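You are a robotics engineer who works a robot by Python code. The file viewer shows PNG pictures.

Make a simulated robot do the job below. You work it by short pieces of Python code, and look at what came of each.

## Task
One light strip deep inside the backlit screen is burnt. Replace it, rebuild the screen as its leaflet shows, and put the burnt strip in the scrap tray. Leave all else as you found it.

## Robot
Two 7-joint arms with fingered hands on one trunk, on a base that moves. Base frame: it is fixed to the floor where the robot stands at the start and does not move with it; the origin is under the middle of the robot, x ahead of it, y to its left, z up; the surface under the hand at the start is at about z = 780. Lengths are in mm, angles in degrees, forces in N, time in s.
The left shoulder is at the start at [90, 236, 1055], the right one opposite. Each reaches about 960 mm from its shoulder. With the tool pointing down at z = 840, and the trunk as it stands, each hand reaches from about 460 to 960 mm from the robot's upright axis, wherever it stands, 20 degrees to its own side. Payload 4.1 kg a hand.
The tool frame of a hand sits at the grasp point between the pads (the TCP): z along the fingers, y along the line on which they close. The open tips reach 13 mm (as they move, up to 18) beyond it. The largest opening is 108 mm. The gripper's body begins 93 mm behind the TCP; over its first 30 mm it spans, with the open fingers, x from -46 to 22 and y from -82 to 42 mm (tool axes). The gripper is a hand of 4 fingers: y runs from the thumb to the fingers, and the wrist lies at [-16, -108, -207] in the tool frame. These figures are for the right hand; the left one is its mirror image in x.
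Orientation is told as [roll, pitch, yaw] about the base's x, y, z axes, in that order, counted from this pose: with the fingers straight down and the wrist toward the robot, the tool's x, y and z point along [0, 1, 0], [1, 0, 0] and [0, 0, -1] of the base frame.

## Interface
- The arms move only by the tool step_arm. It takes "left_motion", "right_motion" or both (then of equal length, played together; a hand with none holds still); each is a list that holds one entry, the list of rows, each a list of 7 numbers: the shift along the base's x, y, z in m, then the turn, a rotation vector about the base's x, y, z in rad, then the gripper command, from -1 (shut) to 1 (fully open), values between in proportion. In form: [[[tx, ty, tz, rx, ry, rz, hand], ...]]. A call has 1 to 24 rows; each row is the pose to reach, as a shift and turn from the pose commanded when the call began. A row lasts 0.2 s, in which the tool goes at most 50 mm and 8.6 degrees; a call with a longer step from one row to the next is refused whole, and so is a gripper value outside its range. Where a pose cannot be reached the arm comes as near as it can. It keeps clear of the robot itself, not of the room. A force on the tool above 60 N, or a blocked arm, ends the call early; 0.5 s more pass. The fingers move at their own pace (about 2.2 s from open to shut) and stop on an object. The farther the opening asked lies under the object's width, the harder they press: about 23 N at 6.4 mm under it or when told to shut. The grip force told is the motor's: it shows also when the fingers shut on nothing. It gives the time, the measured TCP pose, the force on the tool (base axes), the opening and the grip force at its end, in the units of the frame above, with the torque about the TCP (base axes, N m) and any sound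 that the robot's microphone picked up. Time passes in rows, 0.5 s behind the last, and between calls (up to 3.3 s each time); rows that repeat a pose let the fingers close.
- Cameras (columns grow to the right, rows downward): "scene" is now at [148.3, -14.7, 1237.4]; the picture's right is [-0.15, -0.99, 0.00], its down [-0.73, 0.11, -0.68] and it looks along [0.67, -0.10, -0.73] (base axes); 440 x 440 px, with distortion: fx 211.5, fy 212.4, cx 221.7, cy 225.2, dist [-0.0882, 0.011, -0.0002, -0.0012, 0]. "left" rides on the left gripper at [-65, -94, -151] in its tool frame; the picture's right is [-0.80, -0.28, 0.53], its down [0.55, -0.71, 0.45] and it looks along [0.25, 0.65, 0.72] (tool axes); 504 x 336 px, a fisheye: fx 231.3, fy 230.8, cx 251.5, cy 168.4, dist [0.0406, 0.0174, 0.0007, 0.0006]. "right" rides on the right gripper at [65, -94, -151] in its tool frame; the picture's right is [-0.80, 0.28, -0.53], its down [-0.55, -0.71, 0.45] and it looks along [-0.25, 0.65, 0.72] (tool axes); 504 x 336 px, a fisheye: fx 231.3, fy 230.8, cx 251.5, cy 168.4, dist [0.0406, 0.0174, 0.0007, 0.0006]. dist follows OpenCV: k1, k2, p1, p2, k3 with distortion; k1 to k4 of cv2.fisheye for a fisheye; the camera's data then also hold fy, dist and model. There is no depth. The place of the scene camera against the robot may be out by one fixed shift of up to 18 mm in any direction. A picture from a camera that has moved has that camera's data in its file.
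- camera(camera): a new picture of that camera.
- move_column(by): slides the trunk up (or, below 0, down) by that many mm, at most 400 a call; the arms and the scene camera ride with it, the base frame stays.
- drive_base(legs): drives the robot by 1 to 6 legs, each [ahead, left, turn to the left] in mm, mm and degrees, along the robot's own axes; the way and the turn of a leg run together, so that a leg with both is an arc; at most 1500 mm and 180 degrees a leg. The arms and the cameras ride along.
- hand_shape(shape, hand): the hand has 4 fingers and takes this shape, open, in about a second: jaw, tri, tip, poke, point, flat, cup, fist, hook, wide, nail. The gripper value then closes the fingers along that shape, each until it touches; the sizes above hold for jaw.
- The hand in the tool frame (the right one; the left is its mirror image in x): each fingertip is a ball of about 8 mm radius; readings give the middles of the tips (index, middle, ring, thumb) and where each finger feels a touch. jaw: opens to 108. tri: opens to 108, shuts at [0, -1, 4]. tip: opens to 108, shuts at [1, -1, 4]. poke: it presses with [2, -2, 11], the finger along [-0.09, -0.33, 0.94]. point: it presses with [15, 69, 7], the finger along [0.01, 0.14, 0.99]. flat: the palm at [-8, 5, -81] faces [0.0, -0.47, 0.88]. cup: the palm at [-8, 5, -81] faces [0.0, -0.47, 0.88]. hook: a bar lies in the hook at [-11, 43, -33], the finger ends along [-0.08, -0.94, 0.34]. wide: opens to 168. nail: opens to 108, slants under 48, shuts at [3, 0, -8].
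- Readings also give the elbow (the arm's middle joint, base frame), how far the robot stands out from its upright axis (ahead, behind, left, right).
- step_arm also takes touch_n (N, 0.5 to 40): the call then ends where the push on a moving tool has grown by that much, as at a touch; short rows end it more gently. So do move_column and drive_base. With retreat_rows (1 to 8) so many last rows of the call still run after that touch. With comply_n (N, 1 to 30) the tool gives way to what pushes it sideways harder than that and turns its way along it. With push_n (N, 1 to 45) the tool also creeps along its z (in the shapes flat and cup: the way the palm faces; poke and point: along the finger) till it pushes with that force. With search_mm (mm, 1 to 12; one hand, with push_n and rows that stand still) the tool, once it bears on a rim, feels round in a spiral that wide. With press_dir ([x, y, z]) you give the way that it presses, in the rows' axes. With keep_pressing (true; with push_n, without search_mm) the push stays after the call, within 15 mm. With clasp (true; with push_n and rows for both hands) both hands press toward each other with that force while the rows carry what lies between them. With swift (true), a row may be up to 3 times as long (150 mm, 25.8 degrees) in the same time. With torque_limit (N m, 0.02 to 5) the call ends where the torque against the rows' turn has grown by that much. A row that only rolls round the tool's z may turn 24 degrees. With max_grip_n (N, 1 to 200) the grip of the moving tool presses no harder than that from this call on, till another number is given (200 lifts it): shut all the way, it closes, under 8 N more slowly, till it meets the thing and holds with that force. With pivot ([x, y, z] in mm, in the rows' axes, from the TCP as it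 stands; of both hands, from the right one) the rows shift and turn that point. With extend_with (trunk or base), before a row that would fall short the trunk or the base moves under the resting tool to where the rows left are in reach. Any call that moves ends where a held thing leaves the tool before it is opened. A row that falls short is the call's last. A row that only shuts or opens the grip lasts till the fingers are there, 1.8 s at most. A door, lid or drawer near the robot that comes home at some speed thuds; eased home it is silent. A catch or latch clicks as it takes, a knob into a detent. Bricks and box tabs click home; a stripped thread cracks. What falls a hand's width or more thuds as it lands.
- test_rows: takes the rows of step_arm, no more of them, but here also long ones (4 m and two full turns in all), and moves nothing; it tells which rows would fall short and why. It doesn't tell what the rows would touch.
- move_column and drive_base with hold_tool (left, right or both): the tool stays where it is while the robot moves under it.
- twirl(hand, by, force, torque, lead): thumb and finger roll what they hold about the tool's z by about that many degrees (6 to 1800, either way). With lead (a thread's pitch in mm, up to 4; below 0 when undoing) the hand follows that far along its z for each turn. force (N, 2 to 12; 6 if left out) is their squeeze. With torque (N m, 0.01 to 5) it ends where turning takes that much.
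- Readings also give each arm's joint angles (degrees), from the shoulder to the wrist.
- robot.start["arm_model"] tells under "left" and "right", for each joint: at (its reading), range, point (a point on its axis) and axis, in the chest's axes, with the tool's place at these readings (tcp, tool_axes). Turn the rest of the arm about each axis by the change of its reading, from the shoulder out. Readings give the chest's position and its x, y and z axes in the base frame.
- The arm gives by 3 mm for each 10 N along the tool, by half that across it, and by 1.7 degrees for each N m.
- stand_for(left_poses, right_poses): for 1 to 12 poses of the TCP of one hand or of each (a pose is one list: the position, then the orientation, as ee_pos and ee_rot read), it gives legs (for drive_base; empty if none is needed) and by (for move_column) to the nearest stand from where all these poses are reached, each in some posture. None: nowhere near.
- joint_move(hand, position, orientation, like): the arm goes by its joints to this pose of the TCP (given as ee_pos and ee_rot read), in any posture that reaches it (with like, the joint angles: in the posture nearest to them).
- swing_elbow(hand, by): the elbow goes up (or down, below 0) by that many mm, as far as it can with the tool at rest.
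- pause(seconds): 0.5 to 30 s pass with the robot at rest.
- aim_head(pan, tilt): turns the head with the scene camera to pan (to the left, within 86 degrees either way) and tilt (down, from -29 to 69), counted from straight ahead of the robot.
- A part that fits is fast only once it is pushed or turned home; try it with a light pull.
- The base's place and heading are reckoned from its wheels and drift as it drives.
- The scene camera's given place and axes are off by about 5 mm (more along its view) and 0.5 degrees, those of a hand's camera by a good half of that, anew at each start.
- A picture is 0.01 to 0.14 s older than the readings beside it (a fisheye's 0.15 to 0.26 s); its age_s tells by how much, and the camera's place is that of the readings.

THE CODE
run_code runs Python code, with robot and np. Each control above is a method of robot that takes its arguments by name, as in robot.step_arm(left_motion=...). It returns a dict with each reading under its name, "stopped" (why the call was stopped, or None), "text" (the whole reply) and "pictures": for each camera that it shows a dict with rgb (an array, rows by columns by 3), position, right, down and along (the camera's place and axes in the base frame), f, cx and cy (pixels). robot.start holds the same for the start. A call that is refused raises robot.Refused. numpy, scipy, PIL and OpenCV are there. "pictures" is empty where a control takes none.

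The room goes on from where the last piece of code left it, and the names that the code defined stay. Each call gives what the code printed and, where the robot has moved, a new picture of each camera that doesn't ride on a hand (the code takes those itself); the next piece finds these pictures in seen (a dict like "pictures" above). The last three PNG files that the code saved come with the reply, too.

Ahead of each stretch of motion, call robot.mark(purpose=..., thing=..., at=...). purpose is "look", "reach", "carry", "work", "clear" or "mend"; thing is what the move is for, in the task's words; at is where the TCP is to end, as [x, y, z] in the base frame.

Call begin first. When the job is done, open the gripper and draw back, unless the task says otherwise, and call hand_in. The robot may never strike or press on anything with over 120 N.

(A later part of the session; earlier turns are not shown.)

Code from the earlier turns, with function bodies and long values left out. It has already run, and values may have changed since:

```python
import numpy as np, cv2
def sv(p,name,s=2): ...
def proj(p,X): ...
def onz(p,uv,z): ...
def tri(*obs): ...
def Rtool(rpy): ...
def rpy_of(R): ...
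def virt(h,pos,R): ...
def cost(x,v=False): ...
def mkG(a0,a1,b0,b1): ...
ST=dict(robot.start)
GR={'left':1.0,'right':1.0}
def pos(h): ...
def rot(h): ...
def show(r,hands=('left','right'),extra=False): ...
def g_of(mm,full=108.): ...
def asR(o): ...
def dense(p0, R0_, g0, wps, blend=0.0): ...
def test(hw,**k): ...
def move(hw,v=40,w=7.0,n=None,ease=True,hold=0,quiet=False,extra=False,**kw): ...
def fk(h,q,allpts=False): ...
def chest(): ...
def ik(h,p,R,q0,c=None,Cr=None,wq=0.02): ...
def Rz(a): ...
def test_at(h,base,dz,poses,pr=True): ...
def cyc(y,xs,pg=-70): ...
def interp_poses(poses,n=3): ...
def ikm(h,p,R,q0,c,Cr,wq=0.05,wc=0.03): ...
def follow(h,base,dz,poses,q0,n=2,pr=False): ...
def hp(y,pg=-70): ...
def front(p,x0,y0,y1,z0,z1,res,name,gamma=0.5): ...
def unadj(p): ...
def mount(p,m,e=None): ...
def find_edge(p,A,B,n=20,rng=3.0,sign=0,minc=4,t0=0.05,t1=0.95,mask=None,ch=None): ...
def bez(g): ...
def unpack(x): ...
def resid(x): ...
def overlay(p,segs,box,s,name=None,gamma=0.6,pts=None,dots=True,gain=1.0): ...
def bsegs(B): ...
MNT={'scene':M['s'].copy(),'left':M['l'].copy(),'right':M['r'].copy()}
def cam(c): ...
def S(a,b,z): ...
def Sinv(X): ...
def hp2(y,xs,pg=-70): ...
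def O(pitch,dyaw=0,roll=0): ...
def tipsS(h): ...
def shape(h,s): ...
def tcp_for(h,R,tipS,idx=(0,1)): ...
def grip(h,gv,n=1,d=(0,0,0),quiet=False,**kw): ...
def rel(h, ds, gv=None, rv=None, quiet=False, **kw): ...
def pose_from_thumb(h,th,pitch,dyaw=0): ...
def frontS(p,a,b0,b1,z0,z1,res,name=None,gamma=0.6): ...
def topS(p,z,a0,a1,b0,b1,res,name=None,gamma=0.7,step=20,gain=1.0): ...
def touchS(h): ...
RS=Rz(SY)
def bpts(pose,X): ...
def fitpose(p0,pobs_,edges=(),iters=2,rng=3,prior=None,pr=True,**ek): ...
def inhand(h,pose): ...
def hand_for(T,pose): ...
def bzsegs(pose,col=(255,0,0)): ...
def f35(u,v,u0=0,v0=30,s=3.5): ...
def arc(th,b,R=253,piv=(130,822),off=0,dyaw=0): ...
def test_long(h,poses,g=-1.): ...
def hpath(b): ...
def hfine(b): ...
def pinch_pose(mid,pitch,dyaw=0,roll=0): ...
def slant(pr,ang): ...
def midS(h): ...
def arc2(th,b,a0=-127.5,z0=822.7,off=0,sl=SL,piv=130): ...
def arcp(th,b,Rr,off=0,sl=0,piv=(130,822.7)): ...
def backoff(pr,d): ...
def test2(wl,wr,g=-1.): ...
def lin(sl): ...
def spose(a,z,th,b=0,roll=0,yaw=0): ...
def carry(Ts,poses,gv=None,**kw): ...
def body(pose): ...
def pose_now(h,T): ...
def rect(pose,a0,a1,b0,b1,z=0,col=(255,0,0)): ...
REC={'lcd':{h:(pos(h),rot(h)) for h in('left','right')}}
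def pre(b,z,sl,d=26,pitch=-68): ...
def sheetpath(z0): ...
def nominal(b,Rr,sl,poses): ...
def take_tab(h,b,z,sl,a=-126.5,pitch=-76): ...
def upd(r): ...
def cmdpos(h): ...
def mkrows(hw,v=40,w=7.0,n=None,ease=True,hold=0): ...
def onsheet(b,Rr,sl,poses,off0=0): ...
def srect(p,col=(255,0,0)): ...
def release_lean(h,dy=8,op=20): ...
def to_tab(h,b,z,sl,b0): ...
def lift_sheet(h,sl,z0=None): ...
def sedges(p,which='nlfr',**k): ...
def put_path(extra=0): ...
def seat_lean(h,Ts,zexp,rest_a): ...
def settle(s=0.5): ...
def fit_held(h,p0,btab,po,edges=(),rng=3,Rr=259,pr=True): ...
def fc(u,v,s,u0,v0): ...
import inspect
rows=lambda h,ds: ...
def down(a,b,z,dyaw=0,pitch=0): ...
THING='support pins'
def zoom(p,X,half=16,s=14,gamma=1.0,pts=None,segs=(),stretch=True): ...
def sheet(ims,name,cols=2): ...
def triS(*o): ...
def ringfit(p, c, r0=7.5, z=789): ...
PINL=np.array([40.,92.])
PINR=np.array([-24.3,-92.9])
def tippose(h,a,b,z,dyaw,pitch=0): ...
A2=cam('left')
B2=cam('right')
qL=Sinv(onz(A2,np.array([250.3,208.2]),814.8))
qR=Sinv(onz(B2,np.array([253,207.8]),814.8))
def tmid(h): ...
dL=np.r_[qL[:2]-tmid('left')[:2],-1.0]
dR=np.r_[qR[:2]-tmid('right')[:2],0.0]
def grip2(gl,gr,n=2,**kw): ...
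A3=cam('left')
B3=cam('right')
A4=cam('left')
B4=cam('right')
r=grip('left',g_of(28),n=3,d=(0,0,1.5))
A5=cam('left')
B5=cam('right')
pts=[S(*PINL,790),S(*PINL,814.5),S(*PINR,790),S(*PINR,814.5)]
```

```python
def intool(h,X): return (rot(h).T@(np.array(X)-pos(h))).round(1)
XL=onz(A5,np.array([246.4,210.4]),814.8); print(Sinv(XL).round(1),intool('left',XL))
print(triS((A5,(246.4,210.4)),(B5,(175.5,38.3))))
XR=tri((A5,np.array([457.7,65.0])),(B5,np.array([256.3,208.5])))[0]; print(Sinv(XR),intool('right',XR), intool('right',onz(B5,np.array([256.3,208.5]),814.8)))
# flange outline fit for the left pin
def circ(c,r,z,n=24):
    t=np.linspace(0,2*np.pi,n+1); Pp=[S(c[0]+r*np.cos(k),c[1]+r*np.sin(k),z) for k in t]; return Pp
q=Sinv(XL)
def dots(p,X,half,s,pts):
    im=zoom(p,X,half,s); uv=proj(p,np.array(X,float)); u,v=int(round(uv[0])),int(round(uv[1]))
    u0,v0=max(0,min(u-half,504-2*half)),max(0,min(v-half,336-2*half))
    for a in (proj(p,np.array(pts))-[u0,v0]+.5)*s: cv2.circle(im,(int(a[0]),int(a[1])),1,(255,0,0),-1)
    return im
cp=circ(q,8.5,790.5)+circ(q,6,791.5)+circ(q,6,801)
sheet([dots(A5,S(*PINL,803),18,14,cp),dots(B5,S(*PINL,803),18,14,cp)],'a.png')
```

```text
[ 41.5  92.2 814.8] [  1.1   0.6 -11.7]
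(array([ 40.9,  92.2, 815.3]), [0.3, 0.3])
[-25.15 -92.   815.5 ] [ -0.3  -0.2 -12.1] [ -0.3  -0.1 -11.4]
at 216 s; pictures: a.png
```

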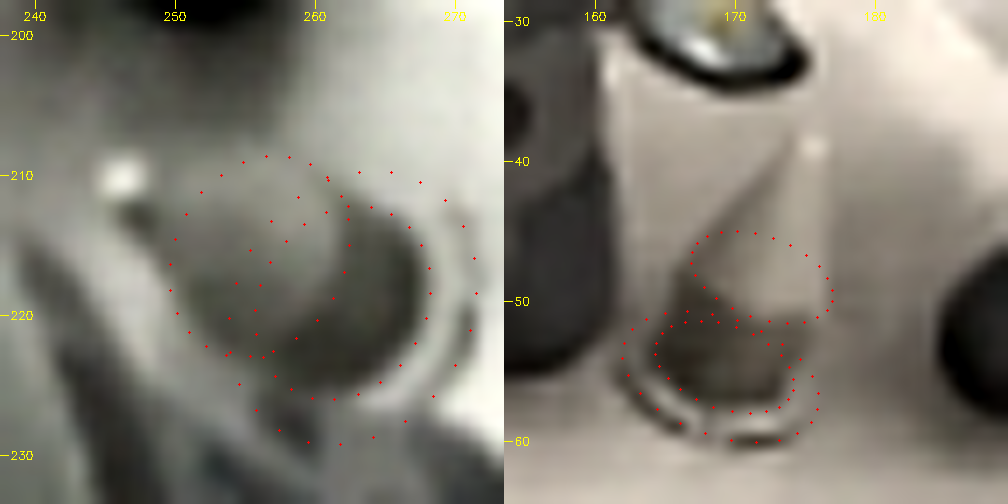

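```python
d=rot('left')@np.array([1.9,1.3,-0.6])
robot.mark(purpose='mend',thing=THING,at=list(map(float,pos('left')+d)))
r=move({'left':[(pos('left')+d,rot('left'),g_of(20))]},v=1.2,ease=False,hold=1,quiet=True)
print(intool('left',XL),r['left_fingertips'],r.get('left_touch'))
r=grip('left',g_of(5),n=4,max_grip_n=12)
print(intool('left',XL),r['left_fingertips'])
r=settle(); show(r); print(r['left_fingertips'],r['right_fingertips'])
```

```text
[ 1.1 -0.3 -9.6] [[-1.9, 8.7, 2.1], [9.3, -2.8, -57.0], [27.2, -8.1, -65.6], [-0.4, -14.3, 2.3]] [[0.6, 4.2, 4.4], None, None, [1.8, -7.8, 3.5]]
t 218.2 stopped: None
  left [631.5, 48.6, 805.1] [0.0, -0.1, -16.5] F [-4.9, 1.3, 3.3] T [0.0, 0.07, -0.02] open 15.2 gf 11.8
  * left_mean force : [-3.57, 0.29, 2.01]
  * left_touch : [[-1.1, 4.0, 4.1], None, None, [0.3, -7.7, 3.2]]
  * right_mean force : [2.66, 1.69, 0.0]
  * right_touch : [[0.8, 6.3, 4.6], None, None, [0.0, -5.7, 2.8]]
  * left joints allow a turn about the tool's z of : [140.0, -100.0]
[[ 48.8  89.3 803.1]
 [ 43.5 102.1 868. ]
 [ 46.9 120.7 874.9]
 [ 29.4  98.3 803.5]]
[-1.4  0.3 -9.7] [[-1.7, 8.1, 2.0], [8.6, -1.1, -62.9], [27.2, -4.2, -69.8], [0.2, -13.2, 1.6]]
t 218.7 stopped: None
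  left [631.5, 48.5, 805.1] [0.0, -0.1, -16.5] F [-5.1, 0.3, 3.8] T [0.0, 0.06, 0.01] open 14.5 gf 12.0
  right [575.7, -140.3, 803.4] [0.2, 0.2, 23.2] F [2.5, 1.6, -0.8] T [0.04, -0.06, -0.01] open 6.9 gf 14.9
  * left_mean force : [-4.85, 0.97, 3.28]
  * left_touch : [[-1.0, 3.9, 3.5], None, None, [-0.4, -8.1, 3.8]]
  * right_mean force : [2.96, 1.93, -0.31]
  * right_touch : [[0.6, 5.9, 4.9], None, None, [0.5, -5.8, 3.5]]
[[-1.7, 8.1, 2.0], [8.6, -1.1, -62.9], [27.2, -4.2, -69.8], [0.2, -13.2, 1.6]] [[0.4, 10.4, 4.5], [-9.1, -1.9, -63.4], [-27.0, -3.8, -71.1], [1.3, -11.4, 3.1]]
at 219 s; pictures: scene
```

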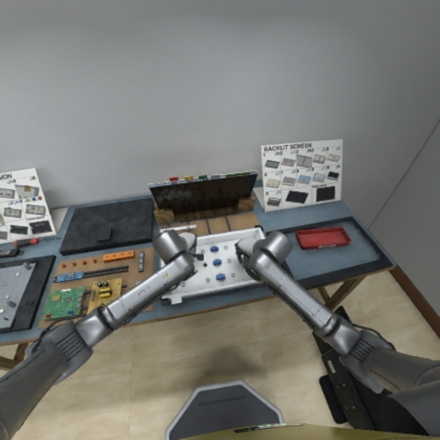

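```python
REC['pinL']=(pos('left'),rot('left'),ST['left_fingertips']); REC['pinR']=(pos('right'),rot('right'),ST['right_fingertips'])
def rel2(dl,dr,**kw):
    mk=lambda h,ds:[[[*[float(k)/1000 for k in d],0,0,0,float(GR[h])] for d in ds]]
    r=upd(robot.step_arm(left_motion=mk('left',dl),right_motion=mk('right',dr),**kw)); show(r); return r
robot.mark(purpose='work',thing=THING,at=list(map(float,pos('left')+[0,0,16])))
ds=[(0,0,z) for z in (1.5,3,5,7,9,12,16,16)]
r=rel2(ds,ds)
print(r['left_fingertips'],r['right_fingertips'])
A6=cam('left'); B6=cam('right')
sheet([zoom(A6,S(*PINL,808),half=28,s=9),zoom(B6,S(*PINR,808),half=28,s=9),zoom(B6,S(*PINL,808),half=28,s=9),zoom(A6,S(*PINR,808),half=28,s=9)],'a.png')
```

```text
t 221.4 stopped: stopped in row 8 (left hand): the held thing left the tool; the commanded pose is now the measured one
  left [632.2, 45.0, 821.0] [0.1, -0.2, -16.5] F [-0.4, -0.3, -0.1] T [0.02, -0.01, 0.01] open 6.0 gf 0.2
  right [574.4, -139.2, 819.3] [0.2, 0.3, 23.2] F [-0.4, -0.3, -0.5] T [-0.01, -0.01, 0.05] open 6.6 gf 14.7
  * right_touch : [[1.6, 4.1, 5.7], None, None, [1.3, -5.9, 5.0]]
  * left joints allow a turn about the tool's z of : [150.0, -100.0]
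  * right joints allow a turn about the tool's z of : [70.0, -230.0]
  * heard : pop
  * stopped in row 8 (left hand) : the held thing left the tool; the commanded pose is now the measured one
[[-0.7, 10.1, 3.4], [8.6, -4.3, -51.6], [27.2, -7.8, -59.6], [-0.1, -13.4, 3.7]] [[1.8, 7.2, 4.1], [-9.1, -1.9, -63.4], [-27.0, -3.8, -71.1], [1.3, -11.4, 3.1]]
at 221 s; pictures: scene, a.png
```

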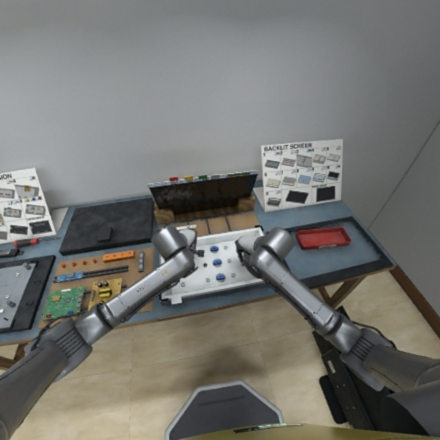

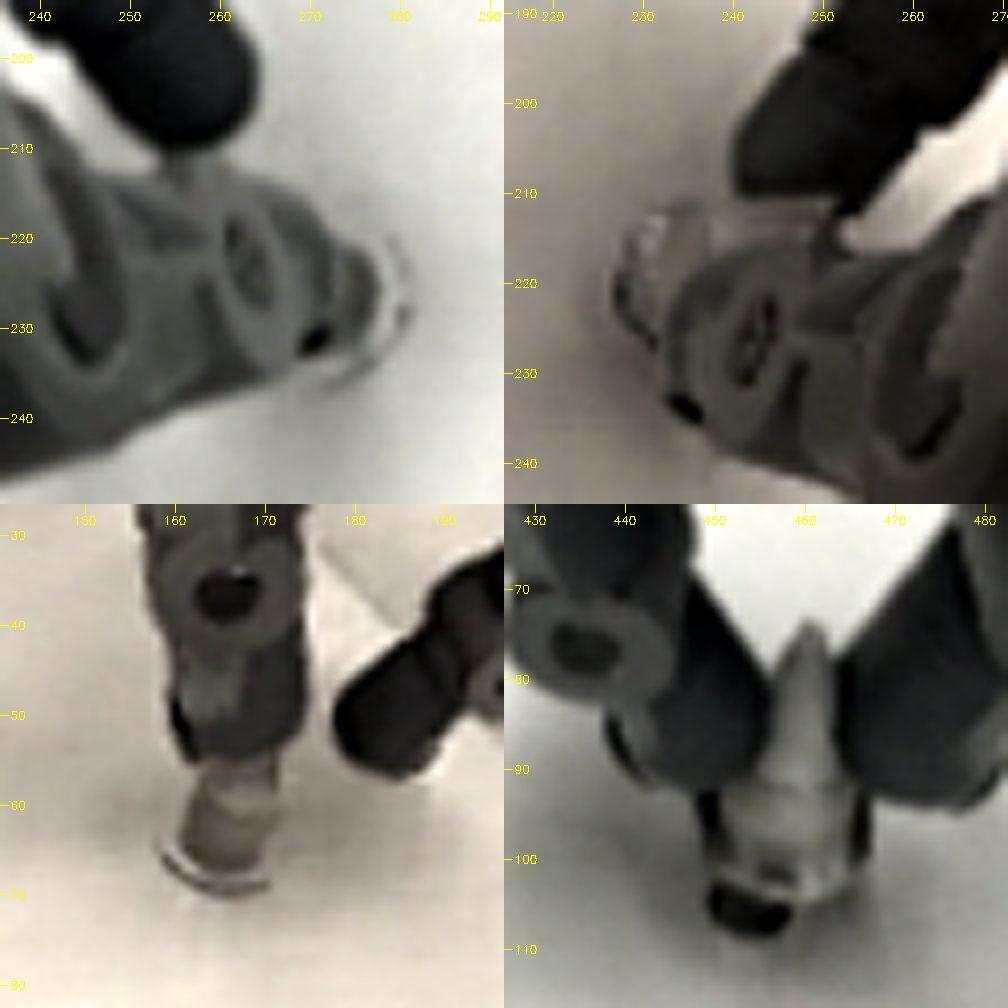

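```python
PARKR=np.array([-45.,-300.])
w=[tippose('right',-25,-95,842,20),tippose('right',-35,-200,852,18),tippose('right',*PARKR,842,15),tippose('right',*PARKR,805,15)]
robot.mark(purpose='carry',thing='right support pin',at=list(map(float,w[-1][0])))
r=move({'right':w},v=[25,42,42,20],hold=1,max_grip_n=5)
print(r['right_fingertips'])
B7=cam('right'); A7=cam('left')
sheet([zoom(B7,pos('right')-[0,0,8],half=28,s=9),zoom(A7,pos('right')-[0,0,8],half=28,s=9)],'a.png')
```

```text
t 222.1 stopped: stopped in row 1 (left hand): the held thing left the tool; the commanded pose is now the measured one
  right [573.9, -139.5, 819.5] [0.2, 0.3, 23.2] F [-0.5, 0.1, 0.3] T [0.0, -0.01, -0.03] open 6.7 gf 10.4
  * right_touch : [[1.3, 4.3, 6.2], None, None, [1.0, -7.1, 4.4]]
  * right joints allow a turn about the tool's z of : [70.0, -230.0]
  * stopped in row 1 (left hand) : the held thing left the tool; the commanded pose is now the measured one
[[0.8, 7.2, 4.8], [-9.1, -1.9, -63.4], [-27.0, -3.8, -71.1], [0.5, -12.3, 3.0]]
at 222 s; pictures: scene, a.png
```

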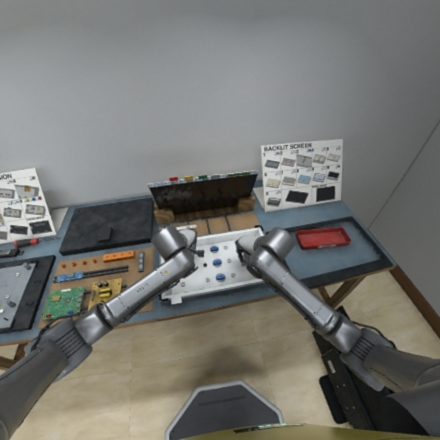

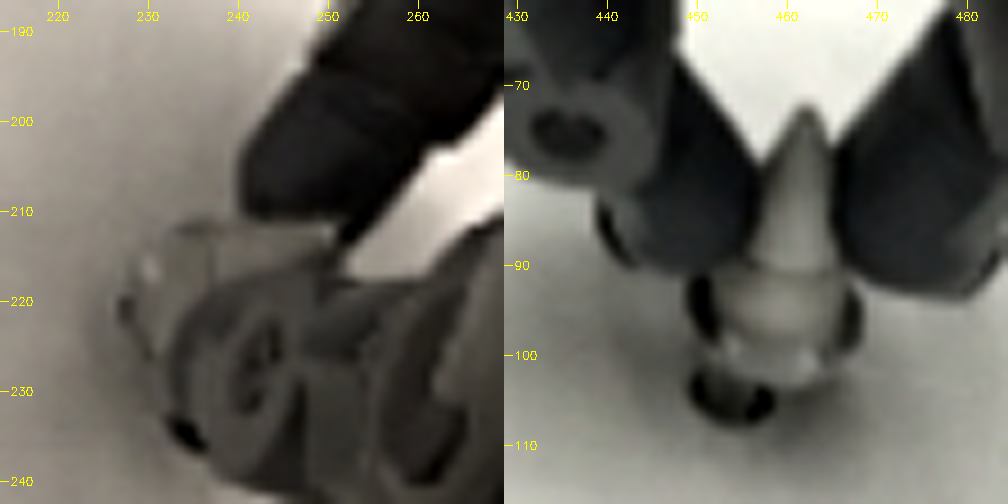

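```python
GR['left']=g_of(30)
wl=[(pos('left'),rot('left'),g_of(30))]*4
robot.mark(purpose='carry',thing='right support pin',at=list(map(float,w[-1][0])))
r=move({'right':w,'left':wl},v=[25,42,42,20],hold=1)
print(r['right_fingertips'])
B7=cam('right'); A7=cam('left')
sheet([zoom(B7,pos('right')-[0,0,8],half=28,s=9),zoom(A7,pos('right')-[0,0,8],half=28,s=9)],'a.png'); sv(B7,'b.png',2)
```

```text
t 225.3 stopped: None
  right [571.1, -350.0, 808.3] [0.0, 0.0, 18.4] F [0.9, 0.1, 1.1] T [-0.01, 0.04, -0.01] open 7.4 gf 4.7
  left [632.2, 45.4, 821.2] [0.1, -0.2, -16.5] F [0.2, 0.3, -0.5] T [0.0, -0.01, -0.02] open 30.6 gf 0.1
  * right_touch : [[0.4, 3.1, 5.8], None, None, [1.7, -6.4, 5.9]]
  * left joints allow a turn about the tool's z of : [150.0, -100.0]
  * right joints allow a turn about the tool's z of : [220.0, -200.0]
[[2.2, 9.8, 4.2], [-8.1, -3.2, -62.2], [-26.8, -4.6, -69.3], [1.2, -12.8, 3.0]]
at 225 s; pictures: scene, a.png, b.png
```

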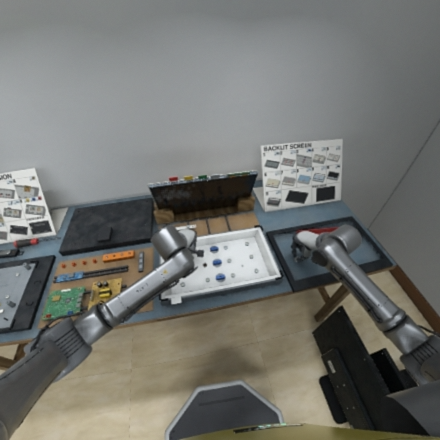

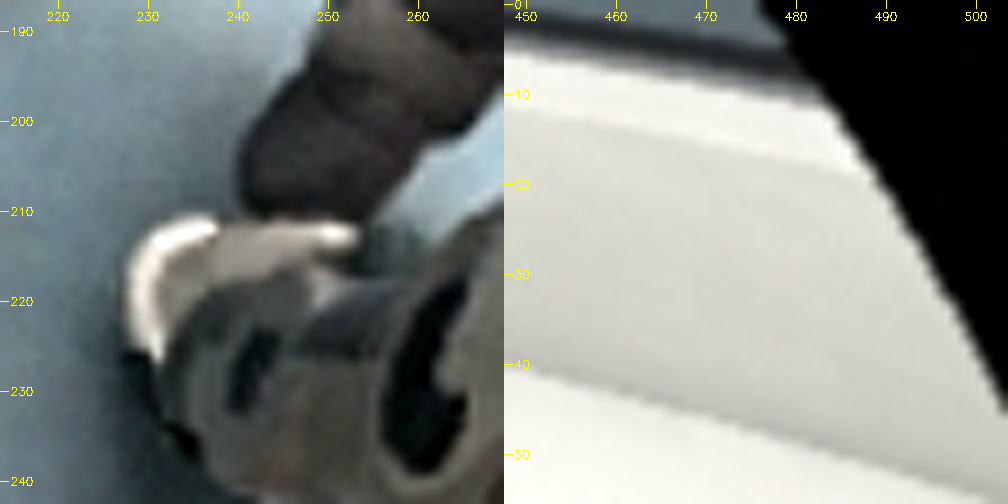

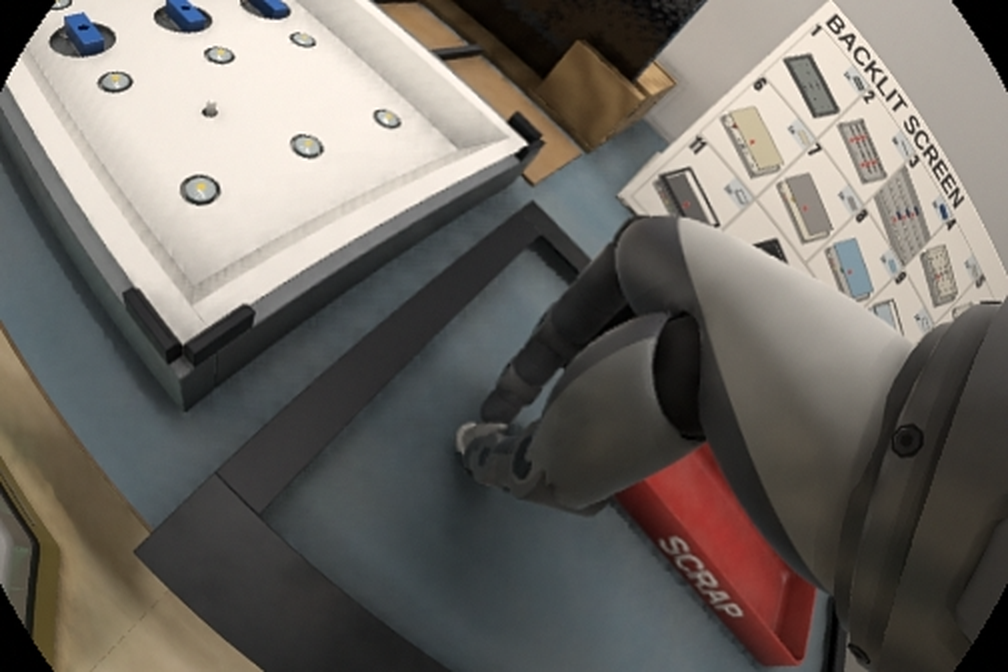

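```python
def pinpts(base,axis=(0,0,1)):
    ax=np.array(axis,float); ax/=np.linalg.norm(ax); u=np.cross(ax,[1,0,0]); u/=np.linalg.norm(u); v=np.cross(ax,u)
    o=[]
    for r_,h_ in ((8.5,0),(8.5,1.3),(6,1.3),(6,11),(1.3,24.8)):
        n=int(6+3*r_)
        for t in np.linspace(0,2*np.pi,n,endpoint=False): o.append(np.array(base)+ax*h_+r_*(np.cos(t)*u+np.sin(t)*v))
    return o
settle(); B7=cam('right')
ims=[]
for (x_,y_,z_) in ((1,-1.3,18.5),(1,-1.3,20.5)):
    base=pos('right')+rot('right')@np.array([x_,y_,z_]); ims.append(dots(B7,pos('right')-[0,0,8],18,14,pinpts(base)))
sheet(ims,'a.png')
```

```text
at 226 s; pictures: scene, a.png
```

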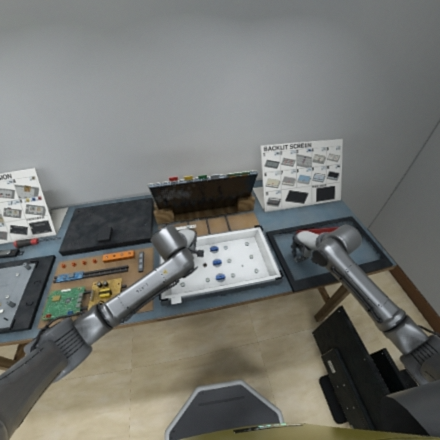

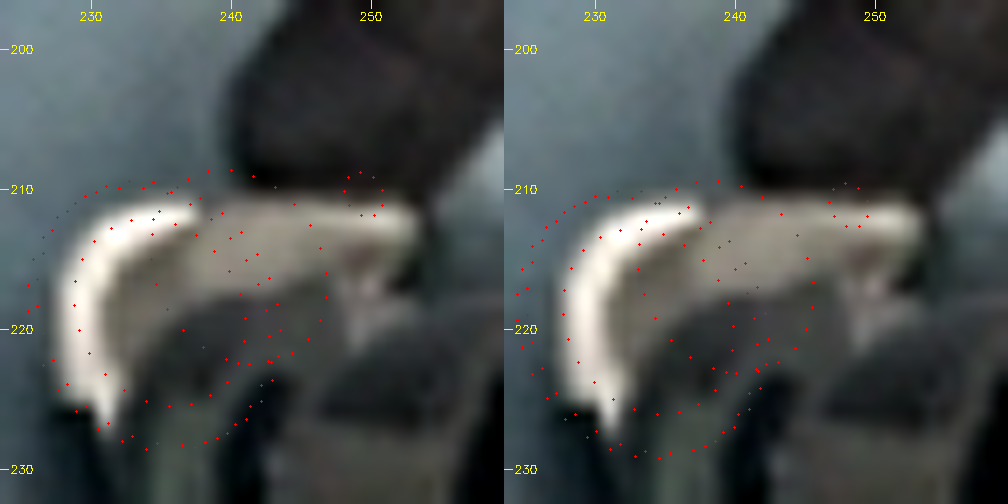

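```python
robot.mark(purpose='carry',thing='right support pin',at=list(map(float,pos('right')-[0,0,10])))
r=rel('right',[(0,0,-z) for z in (3,5.5,7.5,9,10.5,12,13.5,15)],touch_n=1.8)
r=settle(); print(pos('right'),r['right_mean force'],r['right_fingertips'])
B8=cam('right'); sheet([zoom(B7,pos('right')-[0,0,0],half=24,s=10),zoom(B8,pos('right')-[0,0,8],half=24,s=10)],'a.png')
```

```text
t 227.7 stopped: stopped in row 7 (right hand): the force on the tool changed by as much as was asked; the commanded pose now lies on the row's line, as far along as the tool got
  right [571.5, -349.8, 798.6] [0.0, -0.1, 18.4] F [-0.6, -0.6, 1.7] T [0.04, 0.01, -0.01] open 8.1 gf 4.9
  * right_touch : [[1.3, 4.2, 5.6], None, None, [0.7, -7.6, 5.2]]
  * right joints allow a turn about the tool's z of : [210.0, -200.0]
  * stopped in row 7 (right hand) : the force on the tool changed by as much as was asked; the commanded pose now lies on the row's line, as far along as the tool got
[[ -33.  -295.8  794.4]
 [ -43.  -309.2  860.8]
 [ -39.6 -327.6  867.9]
 [ -54.6 -302.6  795.6]]
[ 571.5 -349.8  798.5] [-0.46, -0.41, 1.55] [[2.2, 9.8, 4.2], [-8.1, -3.2, -62.2], [-26.8, -4.6, -69.3], [1.2, -12.8, 3.0]]
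at 228 s; pictures: scene, a.png
```

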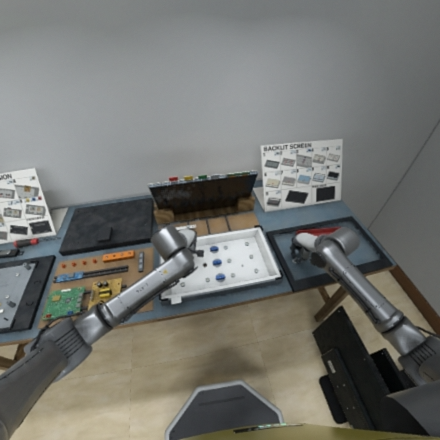

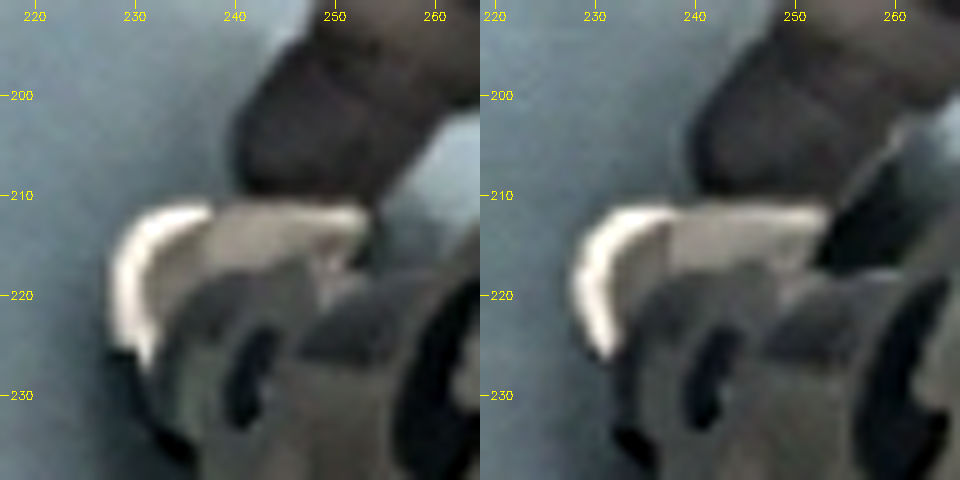

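```python
REC['parkR']=(pos('right'),rot('right'))
pL,RL,_=REC['pinL']; tL=pL-1.2*RL[:,1]; tL[2]=803.6
robot.mark(purpose='mend',thing='left support pin',at=list(map(float,tL)))
pr_,Rr_=pos('right'),rot('right')
r=move({'right':[(pr_+[0,0,0.3],Rr_,g_of(28)),(pr_+[0,0,1],Rr_,g_of(28)),(pr_+[0,0,45],Rr_,g_of(28))],
        'left':[(tL+[0,0,9],RL,g_of(27)),(tL+[0,0,4],RL,g_of(26)),(tL,RL,g_of(25))]},v=[3,3,15],hold=2,ease=False)
print(r['left_fingertips'],tipsS('left')[[0,3]])
A9=cam('left'); B9=cam('right')
sheet([dots(A9,S(*PINL,803),20,12,pinpts(S(41.3,92.2,790))),dots(B9,S(*PARKR,790),20,12,pinpts(S(*PARKR,779.3)))],'a.png')
print(intool('left',S(41.3,92.2,800)))
```

```text
t 230.3 stopped: None
  right [570.3, -349.8, 844.6] [0.0, -0.1, 18.4] F [0.9, -0.3, -0.4] T [0.0, 0.0, 0.01] open 29.6 gf 0.0
  left [630.1, 48.7, 804.2] [0.1, -0.2, -16.5] F [0.7, 0.9, -0.5] T [0.02, -0.02, -0.06] open 24.7 gf 0.1
  * left_mean force : [0.08, -0.31, 0.22]
  * right_mean force : [-0.19, -0.41, 0.47]
  * left joints allow a turn about the tool's z of : [140.0, -100.0]
  * right joints allow a turn about the tool's z of : [220.0, -210.0]
[[-0.5, 19.7, 3.4], [9.1, -3.6, -51.0], [27.2, -7.8, -59.6], [0.5, -21.5, 3.2]] [[ 58.7  86.6 800.9]
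 [ 20.3 101.6 800.9]]
[-1.2  1.4  4.2]
at 230 s; pictures: scene, a.png
```

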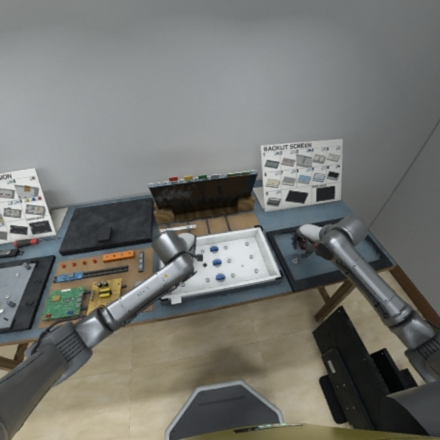

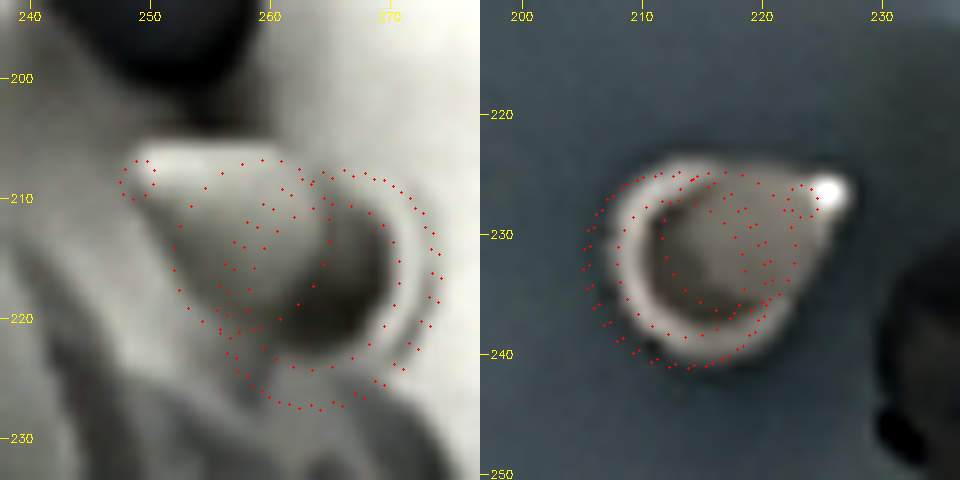

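```python
PARKR=Sinv(onz(B9,np.array([225.6,226.5]),779.3+24.8))[:2]; print('PARKR',PARKR)
d=rot('left')@np.array([-0.4,1.0,0]); 
robot.mark(purpose='mend',thing='left support pin',at=list(map(float,pos('left')+d-[0,0,2])))
r=rel('left',[d*0.6+[0,0,-0.6],d+[0,0,-1.2],d+[0,0,-1.8],d+[0,0,-2.2],d+[0,0,-2.2],d+[0,0,-2.2]],gv=[g_of(20),g_of(15),g_of(11),g_of(6),g_of(2),g_of(2)],max_grip_n=18)
r=settle(); show(r,['left']); print(r['left_fingertips'],touchS('left'))
```

```text
PARKR [ -42.78 -301.1 ]
t 233.2 stopped: None
  left [629.8, 49.3, 802.9] [0.1, -0.2, -16.5] F [-2.8, -0.3, 2.6] T [0.0, 0.03, -0.02] open 12.7 gf 18.0
  * left_mean force : [-2.33, 0.26, 2.74]
  * left_touch : [[-0.6, 3.3, 2.3], None, None, [-1.3, -8.0, 2.6]]
  * right_mean force : [-0.31, -0.3, -0.22]
  * left joints allow a turn about the tool's z of : [140.0, -100.0]
[[ 47.7  90.5 799.9]
 [ 40.1 104.3 866. ]
 [ 44.6 121.7 874.3]
 [ 27.5  98.5 800.7]]
t 233.7 stopped: None
  left [629.9, 49.4, 802.9] [0.1, -0.2, -16.5] F [-1.9, -0.6, 2.7] T [0.0, 0.0, -0.03] open 12.6 gf 17.7
  * left_mean force : [-2.09, -0.52, 2.49]
  * left_touch : [[-0.5, 3.6, 2.7], None, None, [-0.8, -8.1, 2.3]]
  * right_mean force : [-0.09, -0.11, 0.26]
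[[-1.1, 8.5, 3.0], [9.4, -3.1, -63.1], [27.3, -4.8, -71.4], [-0.5, -13.2, 2.2]] [[43.4, 92.8, 800.2], None, None, [32.3, 96.5, 800.6]]
at 234 s; pictures: scene
```

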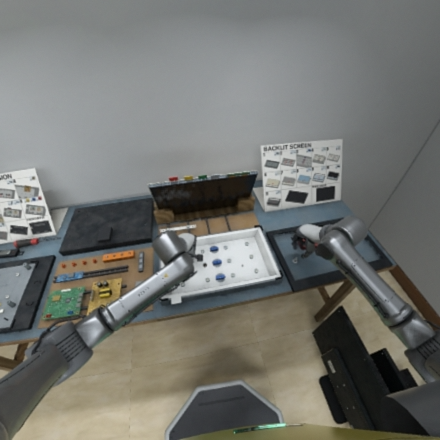

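```python
REC['pinL']=(pos('left'),rot('left'),ST['left_fingertips'])
robot.mark(purpose='work',thing='left support pin',at=list(map(float,pos('left')+[0,0,20])))
r=rel('left',[(0,0,z) for z in (5,11,17,20)])
print(r['left_fingertips'])
A10=cam('left'); B10=cam('right')
sheet([zoom(A10,S(*PINL,812),half=28,s=9),zoom(B10,S(*PINL,812),half=28,s=9)],'a.png')
```

```text
t 235.0 stopped: None
  left [629.9, 48.9, 822.6] [0.0, -0.3, -16.5] F [-5.7, -0.6, 4.7] T [0.0, 0.06, -0.01] open 6.6 gf 0.1
  * left_touch : [[-0.7, -2.0, 8.4], None, None, None]
  * left joints allow a turn about the tool's z of : [150.0, -100.0]
[[ 38.8  92.4 822.3]
 [ 39.1 103.9 875.7]
 [ 41.1 122.4 884.7]
 [ 28.9  97.7 818.9]]
[[-2.0, -0.7, 0.3], [8.9, -4.1, -53.1], [27.0, -8.5, -62.1], [-0.4, -11.9, 3.6]]
at 235 s; pictures: scene, a.png
```

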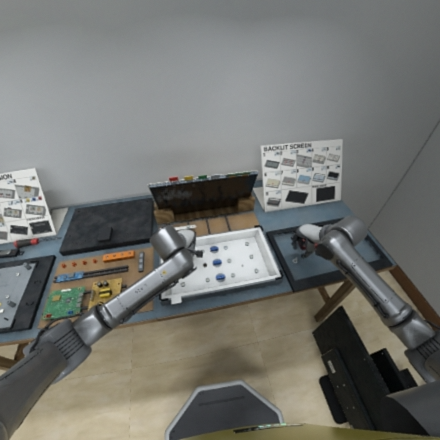

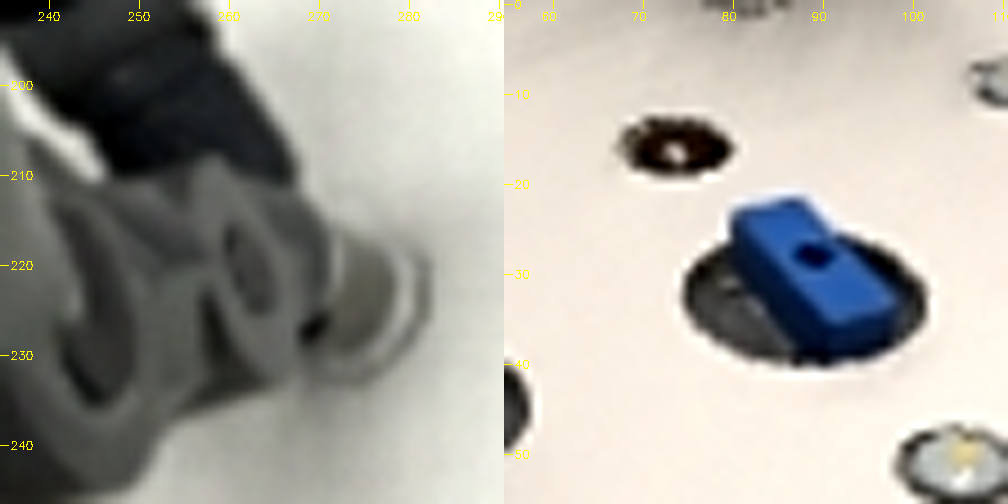

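```python
pl_,Rl_=pos('left'),rot('left')
lw=[(pl_+[0,0,14],Rl_,g_of(24)),(S(10,130,875),O(-12,-14,-3)),(S(-90,195,900),O(-40,-5,-9)),slant(pinch_pose((-165,195,890),-62),-14)+(g_of(24),),slant(pinch_pose((-165,195,889),-62),-14)]
rw=[(S(-40,-285,856),O(0,16)),(S(-30,-200,866),O(0,18)),(S(-5,-70,866),O(0,22)),(S(25,50,860),O(0,25)),tippose('right',41.3,92.2,832,25)+(g_of(28),)]
test2(lw+[pre(160,813.5,-14,pitch=-73)],rw+[tippose('right',41.3,92.2,798,25)])
robot.mark(purpose='mend',thing='left support pin',at=list(map(float,rw[-1][0])))
r=move({'left':lw,'right':rw},v=[14,40,42,42,25],w=7.5,hold=1)
settle()
A11=cam('left'); B11=cam('right')
sheet([dots(B11,S(*PINL,803),20,12,pinpts(S(41.3,92.2,790))),dots(A11,S(*PINL,803),20,12,pinpts(S(41.3,92.2,790)))],'a.png'); sv(B11,'b.png',2)
```

```text
Traceback (most recent call last):
  File "code123", line 4, in <module>
    test2(lw+[pre(160,813.5,-14,pitch=-73)],rw+[tippose('right',41.3,92.2,798,25)])
    ~~~~~^^^^^^^^^^^^^^^^^^^^^^^^^^^^^^^^^^^^^^^^^^^^^^^^^^^^^^^^^^^^^^^^^^^^^^^^^^
  File "code54", line 7, in test2
    t=robot.test_rows(left_motion=mk('left',wl),right_motion=mk('right',wr))['text']; print([k[:250] for k in t.split('\n') if 'fingertips' not in k])
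                                  ~~^^^^^^^^^^^
  File "code54", line 6, in <lambda>
    mk=lambda h,poses:[[[*map(float,(p-pos(h))/1000),*map(float,Rot.from_matrix(R@rot(h).T).as_rotvec()),g] for p,R in poses]]
                                                                                                                ^^^
ValueError: too many values to unpack (expected 2)
at 235 s; pictures: none, as the robot has not moved
```

```python
_t2=test2; _tl=test_long
def test2(wl,wr,g=-1.): return _t2([k[:2] for k in wl],[k[:2] for k in wr],g)
def test_long(h,poses,g=-1.): return _tl(h,[k[:2] for k in poses],g)
test2(lw+[slant(pinch_pose((-160,170,850),-68),-14)],rw+[tippose('right',41.3,92.2,798,25)])
```

```text
['every row is in reach']
at 235 s; pictures: scene
```

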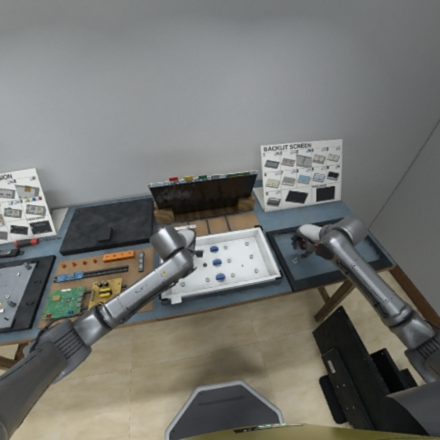

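```python
robot.mark(purpose='mend',thing='left support pin',at=list(map(float,rw[-1][0])))
r=move({'left':lw,'right':rw},v=[14,40,42,42,25],w=7.5,hold=1)
if r['stopped']: print('STOPPED')
settle()
A11=cam('left'); B11=cam('right')
sheet([dots(B11,S(*PINL,803),20,12,pinpts(S(41.3,92.2,790))),dots(A11,S(*PINL,803),20,12,pinpts(S(41.3,92.2,790)))],'a.png'); sv(B11,'b.png',2)
```

```text
t 239.4 stopped: None
  left [416.6, 137.4, 891.2] [-14.2, -61.5, 3.4] F [0.3, -0.1, -0.4] T [-0.02, 0.01, 0.02] open 23.2 gf 0.0
  right [633.6, 46.9, 833.8] [0.0, 0.1, 28.5] F [0.4, 0.4, -0.1] T [0.03, -0.03, 0.0] open 29.6 gf 0.0
  * left joints allow a turn about the tool's z of : [290.0, -70.0]
  * right joints allow a turn about the tool's z of : [70.0, -110.0]
at 240 s; pictures: scene, a.png, b.png
```

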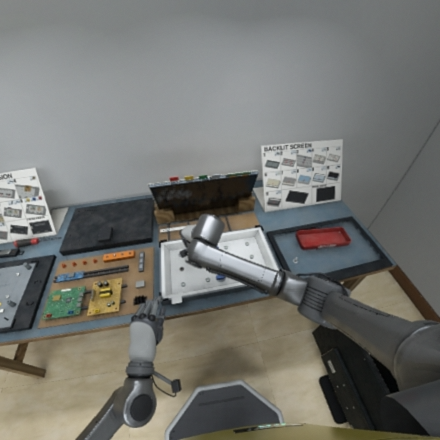

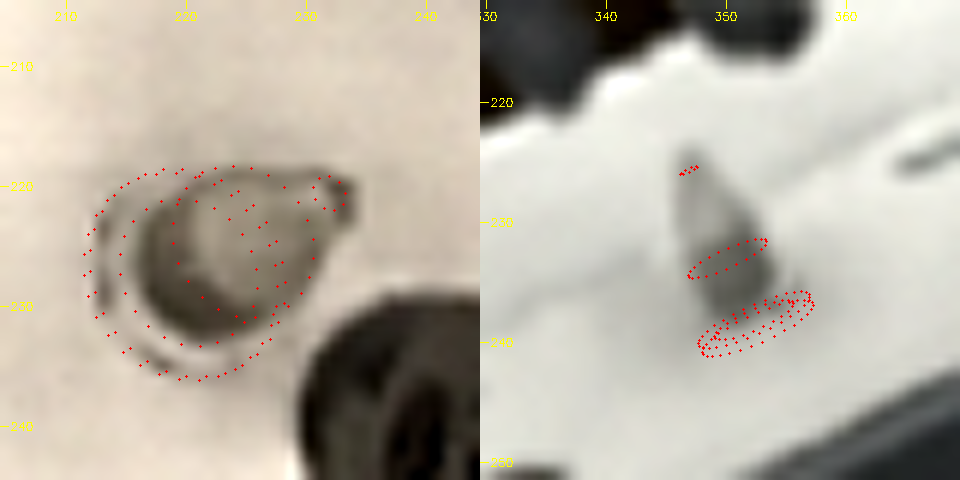

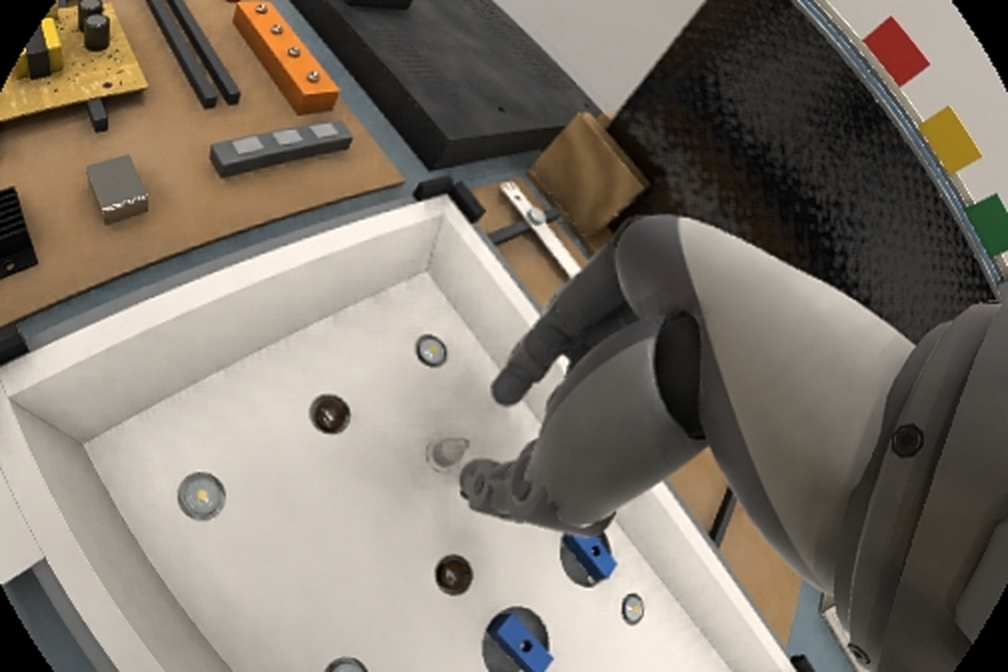

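```python
X=onz(B11,np.array([232.8,221.2]),814.8); print(Sinv(X).round(1),intool('right',X))
R=rot('right'); t=X-R@np.array([0.2,-0.3,0]); t[2]=804
robot.mark(purpose='reach',thing='left support pin',at=list(map(float,t)))
r=move({'right':[(t+[0,0,10],R,g_of(24)),(t,R,g_of(20))]},v=[9,5],hold=1,quiet=True)
print(intool('right',X),r['right_fingertips'],r.get('right_touch'),r['right_force'])
c=intool('right',X); d=R@np.array([c[0]-0.2,c[1]+0.3,0]); d[2]=0
r=rel('right',[d+[0,0,-0.3],d+[0,0,-1.0],d+[0,0,-2.0],d+[0,0,-2.8],d+[0,0,-2.8]],gv=[g_of(16),g_of(13),g_of(11),g_of(10),g_of(10)],max_grip_n=3)
print(intool('right',X),r['right_fingertips'],touchS('right'))
```

```text
[ 41.6  91.3 814.8] [ 0.6 -1.9 19.1]
[  0.6   1.9 -11.4] [[1.5, 16.6, 4.2], [-9.2, -4.7, -51.1], [-26.7, -7.1, -60.2], [-1.1, -18.2, 2.8]] None [0.0, 0.1, -0.3]
t 244.0 stopped: stopped in row 5 (right hand): the held thing left the tool; the commanded pose is now the measured one
  right [630.8, 48.0, 801.6] [0.0, 0.2, 28.5] F [-0.8, -2.2, 1.5] T [-0.02, 0.02, 0.05] open 17.6 gf 2.5
  * right_touch : [None, None, None, [2.2, -11.7, 5.6]]
  * right joints allow a turn about the tool's z of : [60.0, -100.0]
  * stopped in row 5 (right hand) : the held thing left the tool; the commanded pose is now the measured one
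[[ 52.   98.6 799. ]
 [ 42.2  83.3 858. ]
 [ 47.4  66.4 868.2]
 [ 28.5  87.5 799.8]]
[ -1.8  -0.2 -13.2] [[0.3, 12.3, 2.6], [-9.4, -3.3, -56.4], [-26.9, -5.8, -66.6], [0.3, -13.7, 1.8]] [None, None, None, [29.5, 90.1, 796.0]]
at 244 s; pictures: scene
```

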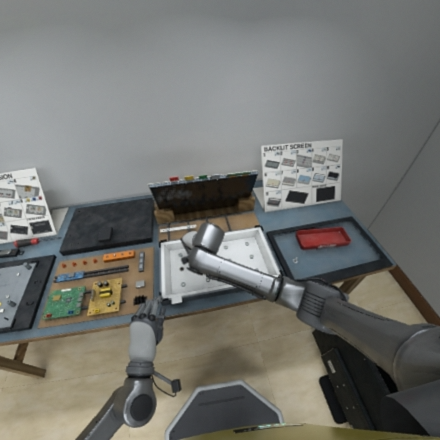

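```python
r=settle(); show(r,['right']); print(intool('right',X),r['right_fingertips'])
A12=cam('left'); B12=cam('right')
tp_=[S(*t) for t in tipsS('right')[[0,3]]]
q=Sinv(X)
sheet([dots(B12,S(*PINL,803),20,12,pinpts(S(q[0],q[1],790))+tp_),dots(A12,S(*PINL,803),20,12,pinpts(S(q[0],q[1],790))+tp_),zoom(B5,S(*PINR,803),20,12),zoom(B12,S(*PINL,803),20,12)],'a.png')
```

```text
t 246.5 stopped: None
  right [630.8, 48.0, 801.6] [0.0, 0.2, 28.5] F [-1.9, -1.3, 1.4] T [-0.05, 0.03, 0.0] open 17.6 gf 2.8
  * left_mean force : [0.32, 0.22, -0.2]
  * right_mean force : [-1.76, -1.7, 1.92]
  * right_touch : [None, None, None, [2.3, -10.0, 5.5]]
[ -1.8  -0.2 -13.2] [[0.3, 12.3, 2.6], [-9.4, -3.3, -56.4], [-26.9, -5.8, -66.6], [0.3, -13.7, 1.8]]
at 247 s; pictures: scene, a.png
```

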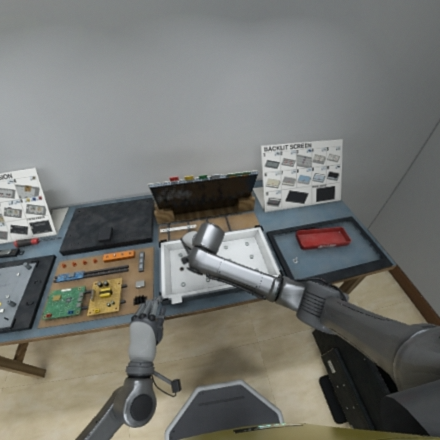

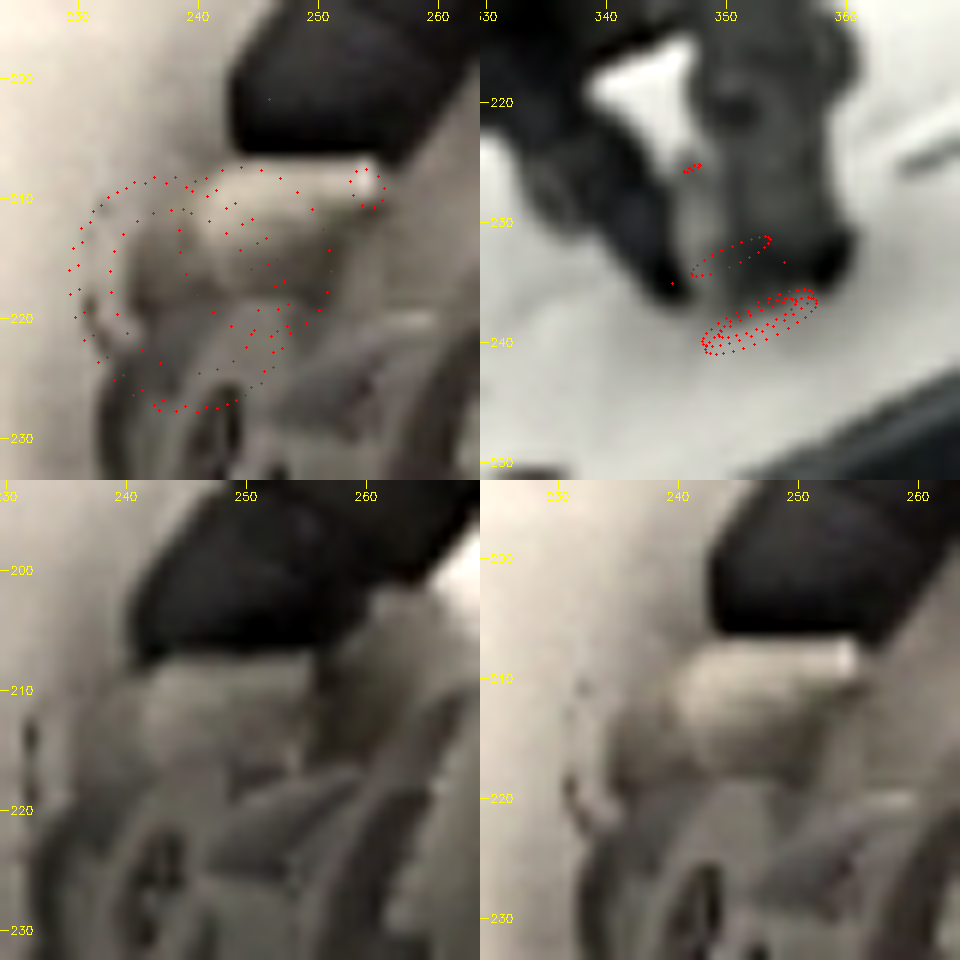

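```python
def camtool(h,p,pp=None,RR=None):
    pp=pos(h) if pp is None else pp; RR=rot(h) if RR is None else RR
    return (RR.T@(p['position']-pp)).round(2), (RR.T@np.array([p['right'],p['down'],p['along']]).T).round(4)
print(camtool('right',B12)); print(camtool('right',B12['raw']))
print(B12['raw']['position'],B12['position'],pos('right'),B12['raw'].get('age_s'))
X2=onz(B12,np.array([253.8,208.0]),814.8); print(Sinv(X2),intool('right',X2))
print(camtool('left',A12['raw']))
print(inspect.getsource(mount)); print(MNT); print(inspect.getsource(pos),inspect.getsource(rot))
```

```text
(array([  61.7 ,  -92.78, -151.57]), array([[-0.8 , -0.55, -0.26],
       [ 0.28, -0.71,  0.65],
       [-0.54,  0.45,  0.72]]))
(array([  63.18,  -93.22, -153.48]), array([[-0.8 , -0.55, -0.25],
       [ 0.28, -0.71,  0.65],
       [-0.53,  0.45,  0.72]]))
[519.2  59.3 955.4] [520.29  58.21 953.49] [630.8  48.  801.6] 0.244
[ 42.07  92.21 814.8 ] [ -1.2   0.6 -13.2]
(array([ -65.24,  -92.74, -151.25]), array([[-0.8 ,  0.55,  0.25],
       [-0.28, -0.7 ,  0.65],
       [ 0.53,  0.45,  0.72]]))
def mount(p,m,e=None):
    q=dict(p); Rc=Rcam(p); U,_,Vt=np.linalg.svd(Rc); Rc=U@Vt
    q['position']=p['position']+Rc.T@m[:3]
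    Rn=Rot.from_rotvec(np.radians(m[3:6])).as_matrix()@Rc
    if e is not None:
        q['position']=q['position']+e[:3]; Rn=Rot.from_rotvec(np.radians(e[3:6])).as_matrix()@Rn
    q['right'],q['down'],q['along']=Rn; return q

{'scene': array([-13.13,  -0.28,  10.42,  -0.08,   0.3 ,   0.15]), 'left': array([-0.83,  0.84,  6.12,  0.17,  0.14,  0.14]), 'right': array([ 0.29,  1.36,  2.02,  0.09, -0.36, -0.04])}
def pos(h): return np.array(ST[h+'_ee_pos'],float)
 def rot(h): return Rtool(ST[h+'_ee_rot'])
at 247 s; pictures: none, as the robot has not moved
```

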